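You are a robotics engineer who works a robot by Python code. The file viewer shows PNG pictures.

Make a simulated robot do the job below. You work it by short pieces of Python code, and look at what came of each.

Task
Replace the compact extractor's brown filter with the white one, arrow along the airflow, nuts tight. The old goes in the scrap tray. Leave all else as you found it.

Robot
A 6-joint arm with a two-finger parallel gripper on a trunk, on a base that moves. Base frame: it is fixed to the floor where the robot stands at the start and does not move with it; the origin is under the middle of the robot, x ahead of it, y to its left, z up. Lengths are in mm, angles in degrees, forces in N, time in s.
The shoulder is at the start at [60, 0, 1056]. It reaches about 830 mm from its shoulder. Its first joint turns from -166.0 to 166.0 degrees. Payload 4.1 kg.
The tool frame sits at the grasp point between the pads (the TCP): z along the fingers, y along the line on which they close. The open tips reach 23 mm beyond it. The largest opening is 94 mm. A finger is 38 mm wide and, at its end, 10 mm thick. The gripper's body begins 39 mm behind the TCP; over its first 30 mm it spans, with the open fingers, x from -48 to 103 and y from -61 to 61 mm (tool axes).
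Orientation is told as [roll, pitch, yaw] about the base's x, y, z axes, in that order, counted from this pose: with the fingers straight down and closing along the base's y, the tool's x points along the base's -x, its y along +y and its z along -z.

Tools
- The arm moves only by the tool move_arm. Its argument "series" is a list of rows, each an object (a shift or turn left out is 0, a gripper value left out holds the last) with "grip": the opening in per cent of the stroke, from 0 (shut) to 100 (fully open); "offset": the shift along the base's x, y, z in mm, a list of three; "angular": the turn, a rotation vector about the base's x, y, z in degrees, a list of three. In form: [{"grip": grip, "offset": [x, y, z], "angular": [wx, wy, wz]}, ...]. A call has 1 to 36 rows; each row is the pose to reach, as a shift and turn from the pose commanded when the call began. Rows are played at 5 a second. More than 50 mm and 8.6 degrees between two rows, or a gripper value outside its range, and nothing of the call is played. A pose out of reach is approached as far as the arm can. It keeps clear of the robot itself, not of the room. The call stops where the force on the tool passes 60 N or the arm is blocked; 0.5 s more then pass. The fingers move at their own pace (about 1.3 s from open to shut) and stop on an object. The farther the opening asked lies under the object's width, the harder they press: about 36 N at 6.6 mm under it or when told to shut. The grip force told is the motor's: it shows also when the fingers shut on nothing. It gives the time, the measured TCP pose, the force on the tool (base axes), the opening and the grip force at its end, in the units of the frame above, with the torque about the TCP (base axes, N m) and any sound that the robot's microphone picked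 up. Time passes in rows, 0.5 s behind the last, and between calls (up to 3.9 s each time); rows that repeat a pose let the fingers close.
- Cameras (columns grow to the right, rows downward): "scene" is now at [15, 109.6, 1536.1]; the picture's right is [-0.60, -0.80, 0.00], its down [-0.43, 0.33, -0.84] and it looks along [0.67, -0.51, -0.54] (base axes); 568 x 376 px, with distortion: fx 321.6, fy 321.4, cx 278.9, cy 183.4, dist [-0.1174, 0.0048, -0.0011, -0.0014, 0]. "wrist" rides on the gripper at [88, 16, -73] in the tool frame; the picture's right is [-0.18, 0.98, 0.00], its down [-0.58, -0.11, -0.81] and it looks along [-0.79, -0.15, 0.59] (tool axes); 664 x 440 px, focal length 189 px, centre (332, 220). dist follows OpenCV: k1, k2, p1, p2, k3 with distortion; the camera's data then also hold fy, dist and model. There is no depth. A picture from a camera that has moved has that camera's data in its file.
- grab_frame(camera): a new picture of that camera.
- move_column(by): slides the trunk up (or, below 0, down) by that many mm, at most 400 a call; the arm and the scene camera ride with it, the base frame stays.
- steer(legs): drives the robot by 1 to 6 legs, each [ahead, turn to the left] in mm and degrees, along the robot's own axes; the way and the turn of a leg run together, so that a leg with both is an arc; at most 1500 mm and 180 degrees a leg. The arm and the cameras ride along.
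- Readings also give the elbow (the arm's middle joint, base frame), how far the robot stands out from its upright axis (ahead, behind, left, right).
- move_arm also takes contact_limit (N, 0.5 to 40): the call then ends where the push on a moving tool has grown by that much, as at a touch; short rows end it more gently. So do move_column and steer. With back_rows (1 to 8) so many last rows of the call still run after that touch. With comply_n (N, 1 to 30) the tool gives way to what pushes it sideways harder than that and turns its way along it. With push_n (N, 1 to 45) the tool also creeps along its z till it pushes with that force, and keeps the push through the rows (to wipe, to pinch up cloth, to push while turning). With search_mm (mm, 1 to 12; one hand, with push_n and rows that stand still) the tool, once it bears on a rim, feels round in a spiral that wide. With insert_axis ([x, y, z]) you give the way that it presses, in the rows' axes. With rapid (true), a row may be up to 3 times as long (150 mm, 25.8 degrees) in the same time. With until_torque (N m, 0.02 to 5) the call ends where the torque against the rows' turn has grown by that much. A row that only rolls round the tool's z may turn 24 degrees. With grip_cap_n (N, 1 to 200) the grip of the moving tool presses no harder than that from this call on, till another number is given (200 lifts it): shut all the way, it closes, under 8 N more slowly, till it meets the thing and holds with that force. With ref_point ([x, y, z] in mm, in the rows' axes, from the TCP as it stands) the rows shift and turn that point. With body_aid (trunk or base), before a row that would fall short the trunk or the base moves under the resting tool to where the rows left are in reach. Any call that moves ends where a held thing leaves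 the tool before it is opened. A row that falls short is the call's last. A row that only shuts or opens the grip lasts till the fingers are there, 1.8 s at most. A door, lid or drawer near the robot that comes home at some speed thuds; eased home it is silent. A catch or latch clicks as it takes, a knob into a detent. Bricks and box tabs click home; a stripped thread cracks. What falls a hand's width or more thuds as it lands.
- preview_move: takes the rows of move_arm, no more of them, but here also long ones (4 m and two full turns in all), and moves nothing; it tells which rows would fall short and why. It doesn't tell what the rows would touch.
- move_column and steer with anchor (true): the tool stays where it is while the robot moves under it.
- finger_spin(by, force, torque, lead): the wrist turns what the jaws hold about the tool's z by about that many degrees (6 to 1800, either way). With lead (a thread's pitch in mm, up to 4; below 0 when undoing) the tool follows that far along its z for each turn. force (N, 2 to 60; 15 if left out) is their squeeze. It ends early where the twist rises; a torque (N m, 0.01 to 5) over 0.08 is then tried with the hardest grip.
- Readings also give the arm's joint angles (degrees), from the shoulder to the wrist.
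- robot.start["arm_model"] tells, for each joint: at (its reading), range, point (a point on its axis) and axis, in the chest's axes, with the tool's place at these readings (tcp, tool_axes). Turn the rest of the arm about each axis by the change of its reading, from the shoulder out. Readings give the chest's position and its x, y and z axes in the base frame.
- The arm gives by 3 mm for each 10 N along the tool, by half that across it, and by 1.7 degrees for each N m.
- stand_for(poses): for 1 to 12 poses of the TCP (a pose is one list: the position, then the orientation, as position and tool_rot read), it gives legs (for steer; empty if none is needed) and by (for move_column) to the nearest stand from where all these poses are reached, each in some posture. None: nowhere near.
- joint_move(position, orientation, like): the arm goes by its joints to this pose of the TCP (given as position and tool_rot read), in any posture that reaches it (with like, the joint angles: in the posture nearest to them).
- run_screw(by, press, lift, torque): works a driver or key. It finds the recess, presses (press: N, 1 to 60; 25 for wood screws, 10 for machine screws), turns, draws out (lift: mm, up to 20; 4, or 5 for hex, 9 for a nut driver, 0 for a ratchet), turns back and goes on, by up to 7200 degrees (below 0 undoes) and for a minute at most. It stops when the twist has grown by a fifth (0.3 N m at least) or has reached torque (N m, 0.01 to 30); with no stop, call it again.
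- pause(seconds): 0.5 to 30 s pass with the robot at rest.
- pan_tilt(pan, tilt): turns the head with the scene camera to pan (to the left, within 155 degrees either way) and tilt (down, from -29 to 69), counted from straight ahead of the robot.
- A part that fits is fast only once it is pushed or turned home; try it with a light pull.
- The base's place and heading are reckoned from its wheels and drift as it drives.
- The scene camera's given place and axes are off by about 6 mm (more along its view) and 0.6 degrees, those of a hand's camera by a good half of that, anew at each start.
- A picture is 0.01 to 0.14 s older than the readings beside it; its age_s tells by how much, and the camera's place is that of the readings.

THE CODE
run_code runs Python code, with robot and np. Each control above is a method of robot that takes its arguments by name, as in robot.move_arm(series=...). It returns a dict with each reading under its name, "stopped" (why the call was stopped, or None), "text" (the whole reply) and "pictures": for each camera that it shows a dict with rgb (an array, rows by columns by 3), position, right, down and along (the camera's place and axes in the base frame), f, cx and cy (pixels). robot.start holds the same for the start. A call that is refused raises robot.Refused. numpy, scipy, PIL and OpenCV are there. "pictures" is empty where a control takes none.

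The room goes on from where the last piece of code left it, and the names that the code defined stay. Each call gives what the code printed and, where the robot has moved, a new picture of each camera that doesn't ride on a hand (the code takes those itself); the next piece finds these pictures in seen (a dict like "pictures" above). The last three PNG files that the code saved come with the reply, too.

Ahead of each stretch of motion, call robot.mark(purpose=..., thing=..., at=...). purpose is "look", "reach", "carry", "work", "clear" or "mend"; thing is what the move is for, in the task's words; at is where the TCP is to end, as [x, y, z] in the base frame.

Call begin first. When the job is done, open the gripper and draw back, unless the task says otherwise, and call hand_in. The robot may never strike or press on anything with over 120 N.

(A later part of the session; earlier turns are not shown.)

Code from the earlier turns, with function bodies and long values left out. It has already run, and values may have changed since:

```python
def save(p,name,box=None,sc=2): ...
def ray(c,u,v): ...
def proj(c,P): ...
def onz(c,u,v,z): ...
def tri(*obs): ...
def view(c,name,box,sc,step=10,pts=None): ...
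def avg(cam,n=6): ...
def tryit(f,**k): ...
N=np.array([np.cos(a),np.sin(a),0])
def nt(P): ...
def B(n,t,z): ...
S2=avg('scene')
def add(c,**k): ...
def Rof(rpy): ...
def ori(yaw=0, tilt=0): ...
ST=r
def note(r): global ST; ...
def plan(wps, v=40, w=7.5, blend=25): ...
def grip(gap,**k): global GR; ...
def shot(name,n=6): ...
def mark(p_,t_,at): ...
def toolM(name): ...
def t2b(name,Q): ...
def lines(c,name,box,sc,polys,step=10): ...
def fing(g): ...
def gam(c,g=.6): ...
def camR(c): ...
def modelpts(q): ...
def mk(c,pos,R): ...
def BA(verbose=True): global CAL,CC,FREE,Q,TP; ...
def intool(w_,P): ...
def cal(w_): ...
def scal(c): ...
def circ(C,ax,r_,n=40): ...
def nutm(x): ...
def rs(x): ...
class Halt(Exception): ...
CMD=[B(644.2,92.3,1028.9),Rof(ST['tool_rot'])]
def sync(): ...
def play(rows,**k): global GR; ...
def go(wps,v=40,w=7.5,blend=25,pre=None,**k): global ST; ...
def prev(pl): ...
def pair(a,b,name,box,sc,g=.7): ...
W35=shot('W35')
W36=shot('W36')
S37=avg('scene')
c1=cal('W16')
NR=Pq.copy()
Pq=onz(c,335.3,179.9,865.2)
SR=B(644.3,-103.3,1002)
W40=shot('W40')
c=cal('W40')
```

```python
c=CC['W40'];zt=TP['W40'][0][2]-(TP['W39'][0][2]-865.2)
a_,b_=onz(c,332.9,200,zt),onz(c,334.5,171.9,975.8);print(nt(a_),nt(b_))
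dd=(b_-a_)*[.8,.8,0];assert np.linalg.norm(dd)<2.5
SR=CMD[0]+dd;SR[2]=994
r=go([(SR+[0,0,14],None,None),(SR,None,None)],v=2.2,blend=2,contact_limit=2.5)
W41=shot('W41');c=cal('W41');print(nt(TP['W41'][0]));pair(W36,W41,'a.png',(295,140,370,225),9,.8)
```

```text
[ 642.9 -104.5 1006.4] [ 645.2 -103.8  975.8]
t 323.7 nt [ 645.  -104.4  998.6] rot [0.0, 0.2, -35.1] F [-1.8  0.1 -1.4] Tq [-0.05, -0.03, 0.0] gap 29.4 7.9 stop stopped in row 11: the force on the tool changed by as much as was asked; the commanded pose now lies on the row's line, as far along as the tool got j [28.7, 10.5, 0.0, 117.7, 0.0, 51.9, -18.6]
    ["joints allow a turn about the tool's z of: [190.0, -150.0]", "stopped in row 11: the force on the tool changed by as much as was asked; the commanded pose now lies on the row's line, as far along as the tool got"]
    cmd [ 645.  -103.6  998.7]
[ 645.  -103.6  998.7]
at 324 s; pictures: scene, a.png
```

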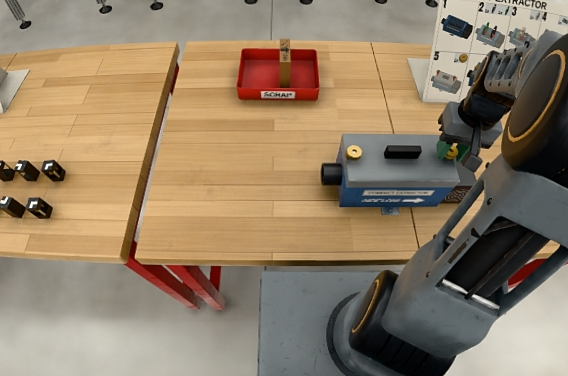

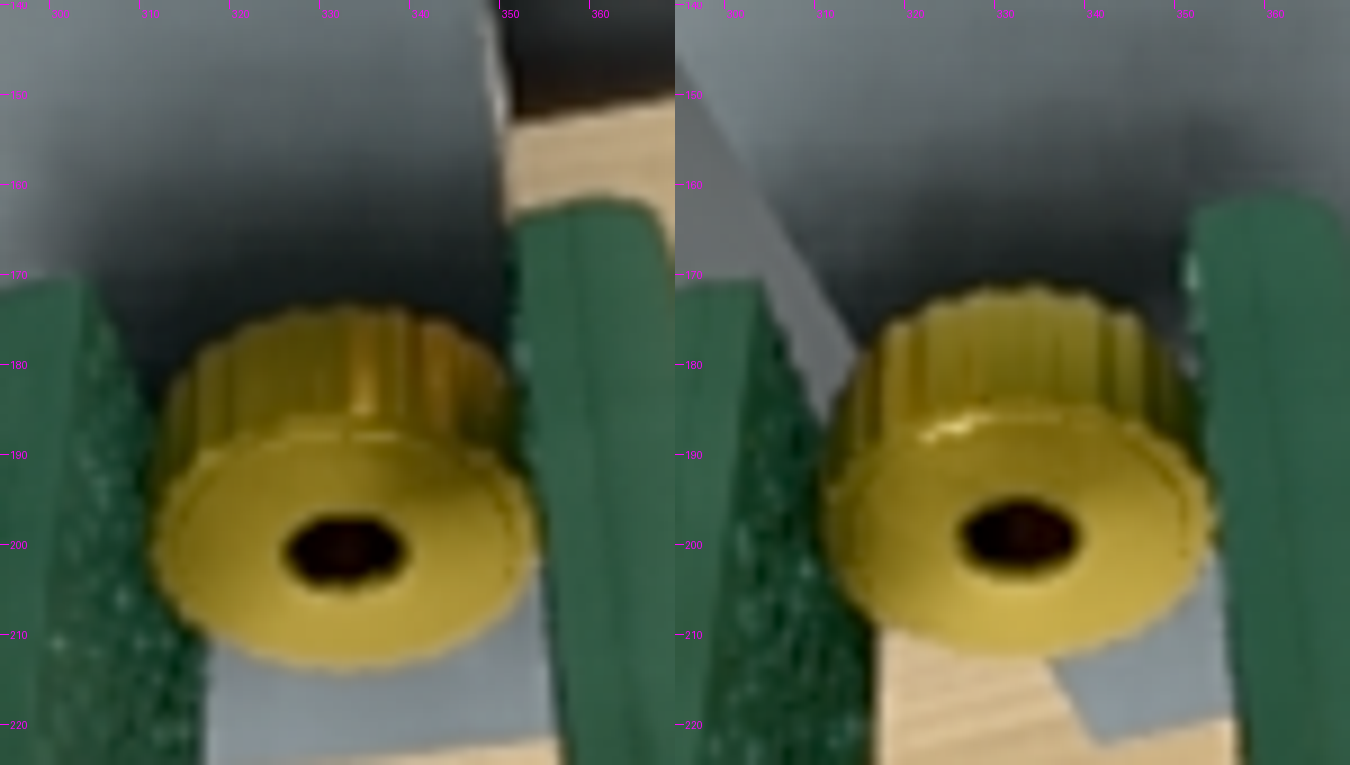

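```python
mark('work','right nut',B(644.5,-103.5,993))
r=note(robot.finger_spin(by=1800,force=15,torque=0.6,lead=1.25));sync()
W42=shot('W42');c=cal('W42');print(nt(TP['W42'][0]))
view(gam(c,.8),'a.png',(270,135,400,240),8,pts=np.array([FREE['nutR']+[0,0,k] for k in (0,5)]))
S42=avg('scene');pair(S2,S42,'b.png',(415,120,485,195),9)
```

```text
t 386.0 nt [ 643.4 -102.9  992.8] rot [0.4, 0.6, 154.5] F [-1.1  0.7  0. ] Tq [-0.03, 0.03, 0.0] gap 45.1 0.1 stop None j [28.7, 10.3, 0.0, 119.1, -0.3, 49.8, 151.9]
    ['mean force: [0.05, -0.07, 0.1]', 'fingers rolled: 1610.0', 'strokes: 10']
[ 644.2 -103.2  993.1]
at 386 s; pictures: scene, a.png, b.png
```

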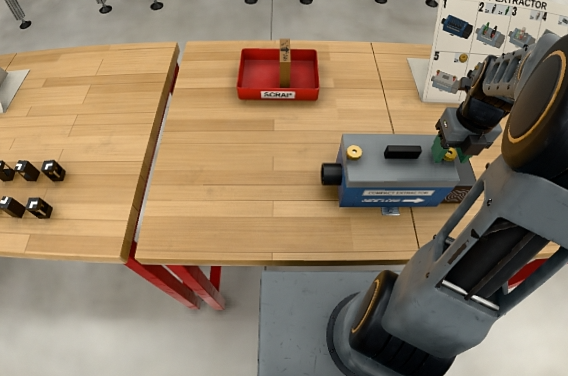

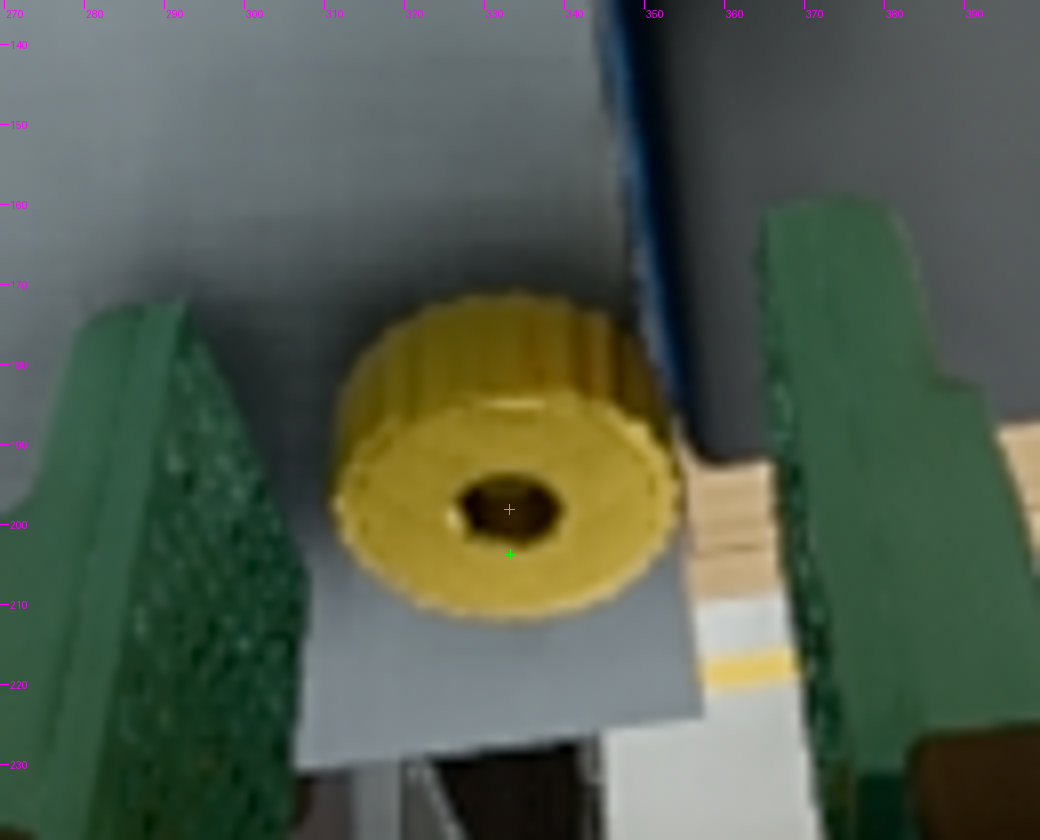

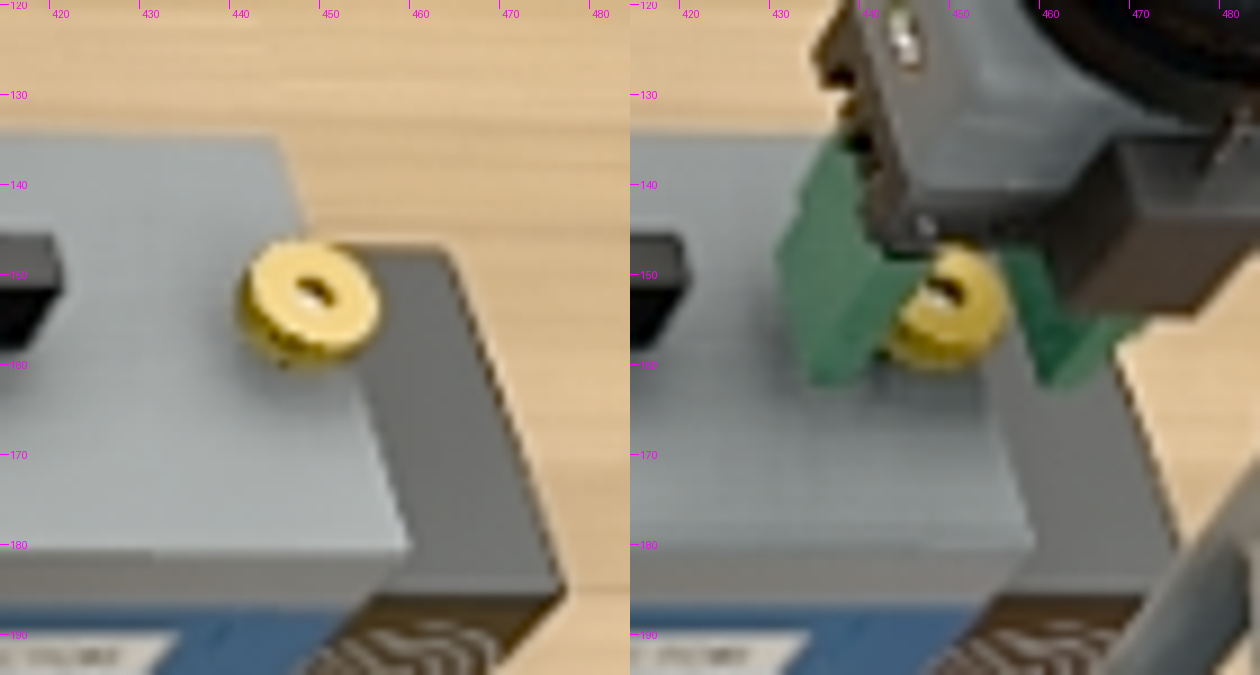

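```python
r=note(robot.finger_spin(by=360,force=15,torque=0.6,lead=1.25));sync()
W43=shot('W43');c=cal('W43');print(nt(TP['W43'][0]))
view(gam(c,.8),'a.png',(270,135,400,240),8,pts=np.array([FREE['nutR']+[0,0,k] for k in (0,5)]))
```

```text
t 409.6 nt [ 643.1 -103.6  992. ] rot [0.1, -0.4, -126.6] F [-0.1 -1.5 -0.9] Tq [-0.02, -0.03, 0.01] gap 45.3 0.1 stop the twist at the wrist rose to the torque asked for j [28.6, 10.8, 0.0, 118.7, -0.5, 50.5, 73.3]
    ['mean force: [0.07, 0.03, 0.11]', 'fingers rolled: 278.0', 'strokes: 4', 'stopped: the twist at the wrist rose to the torque asked for']
[ 644.2 -102.9  992.1]
at 410 s; pictures: scene, a.png
```

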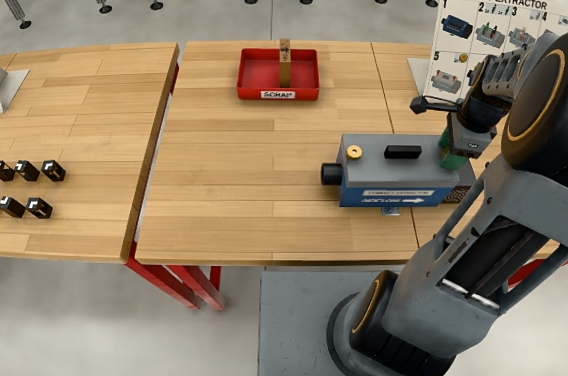

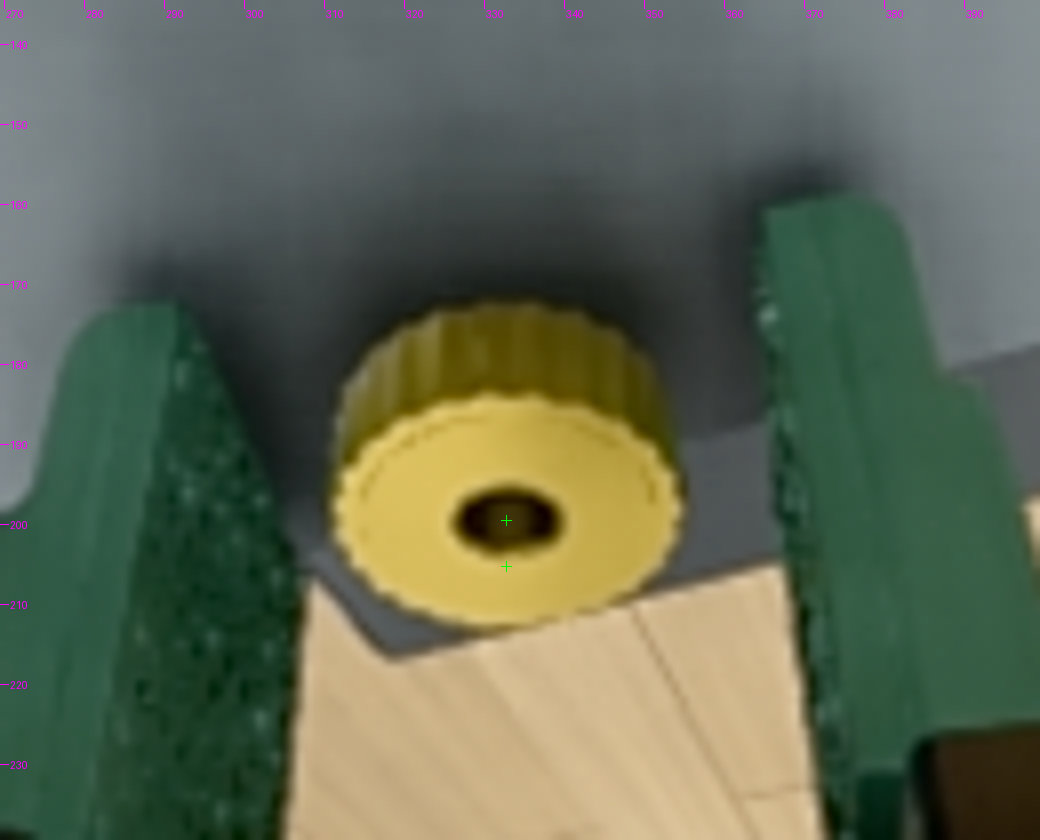

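```python
GR=45/94*100
PE=B(570,-215,1100)
mark('clear','compact extractor',PE)
go([(CMD[0]+[0,0,50],None,None),(PE,None,94)],v=28,blend=18,pre=[5],grip_cap_n=200)
S44=avg('scene',10)
pair(S2,S44,'a.png',(325,125,395,210),9,.9);pair(S2,S44,'b.png',(410,125,480,210),9,.9);view(S44,'c.png',(220,20,500,270),4,50)
```

```text
t 412.1 nt [ 570.  -217.4 1101.2] rot [-0.1, -0.3, -126.5] F [ 0.4 -0.  -0.5] Tq [-0.02, 0.0, 0.04] gap 93.8 0.0 stop None j [48.8, 4.9, 0.0, 105.9, -0.2, 69.0, 52.7]
    ["joints allow a turn about the tool's z of: [120.0, -220.0]"]
    cmd [ 570. -215. 1100.]
at 412 s; pictures: scene, a.png, b.png, c.png
```

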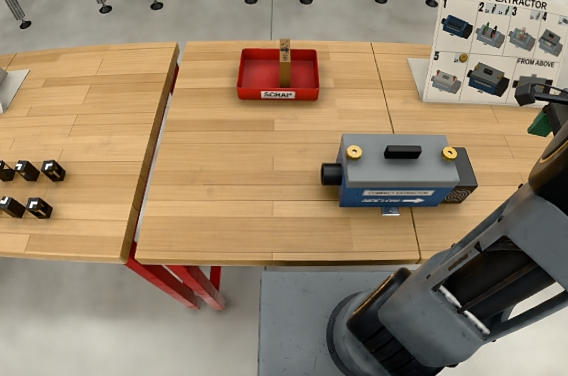

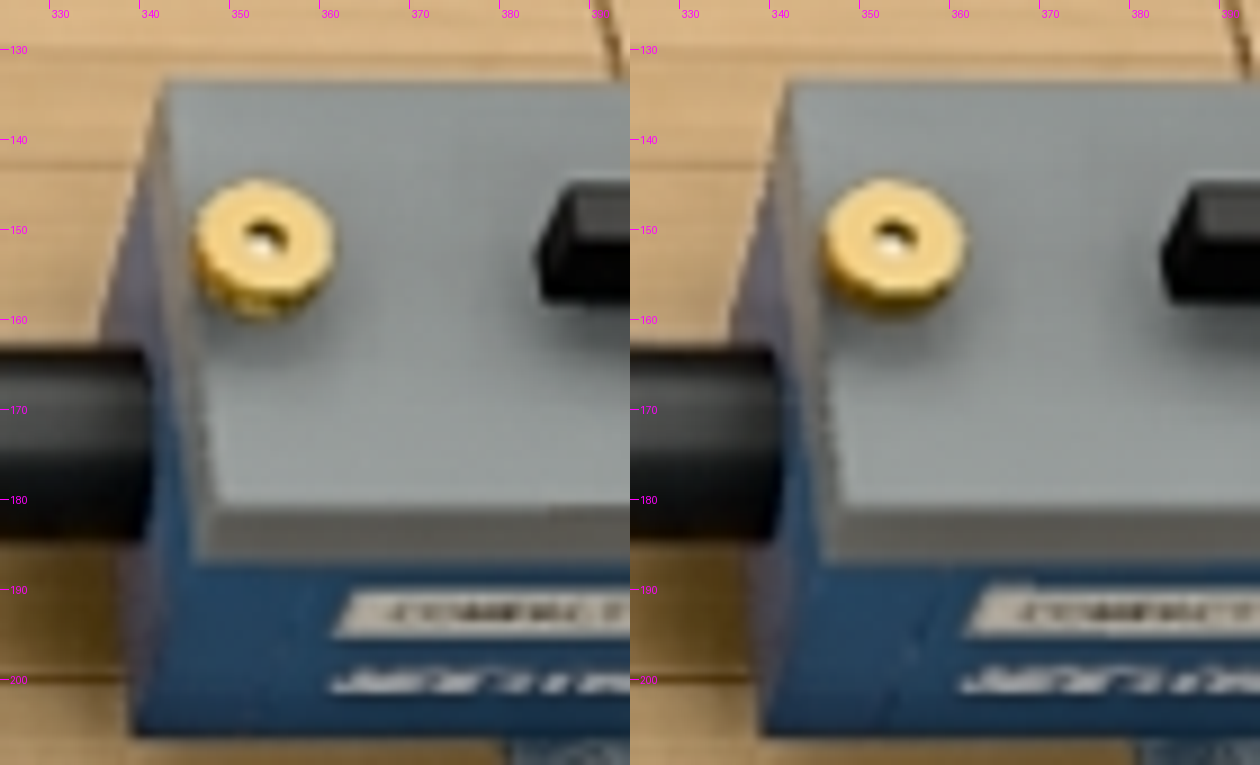

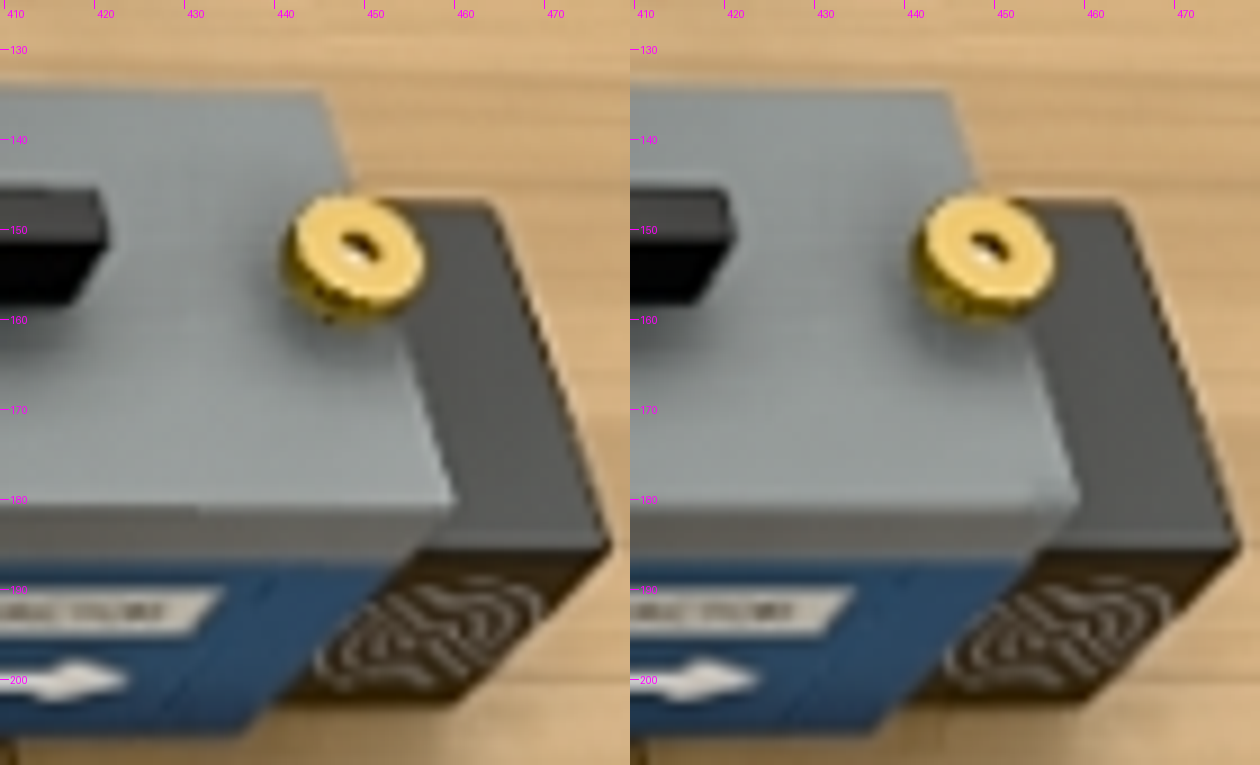

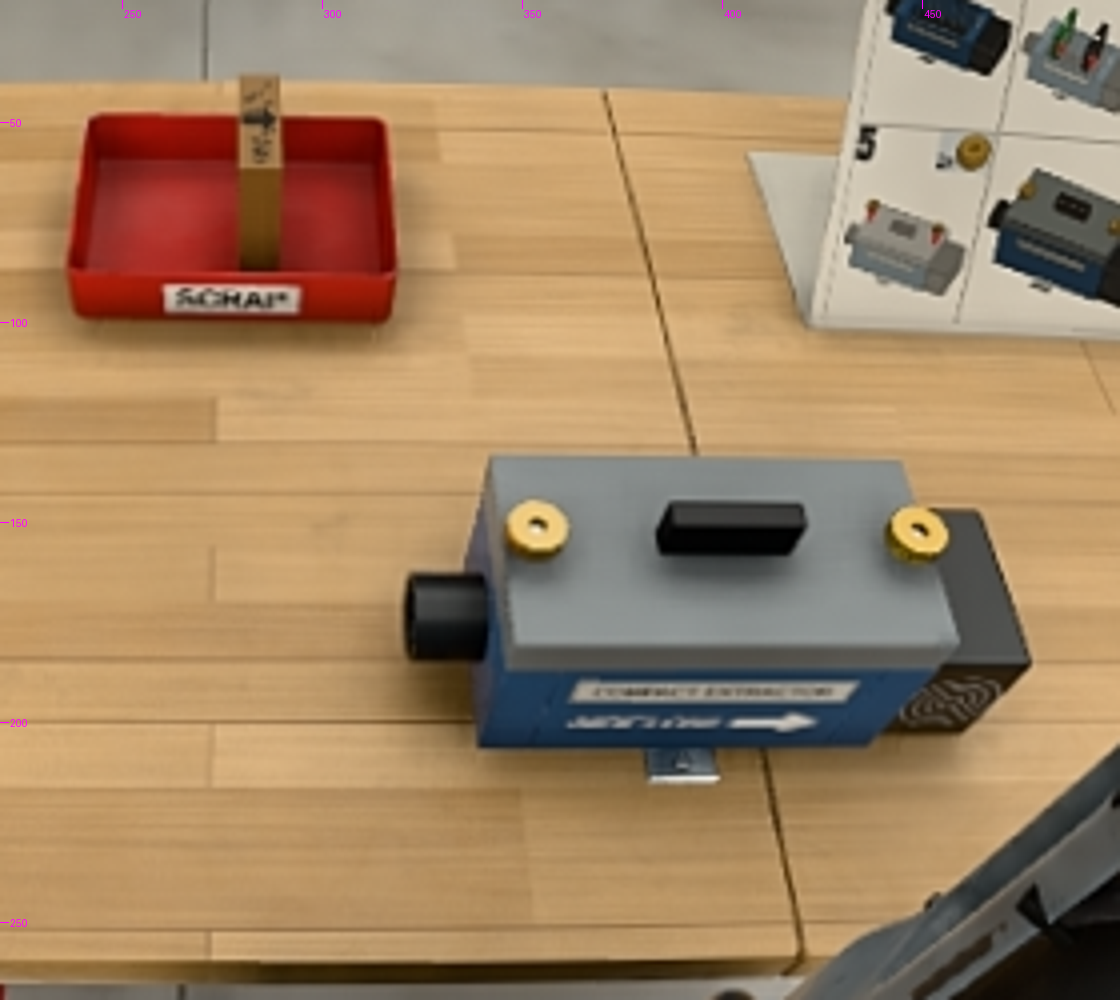

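Request:
hand_in()

```text
Handed in.
```

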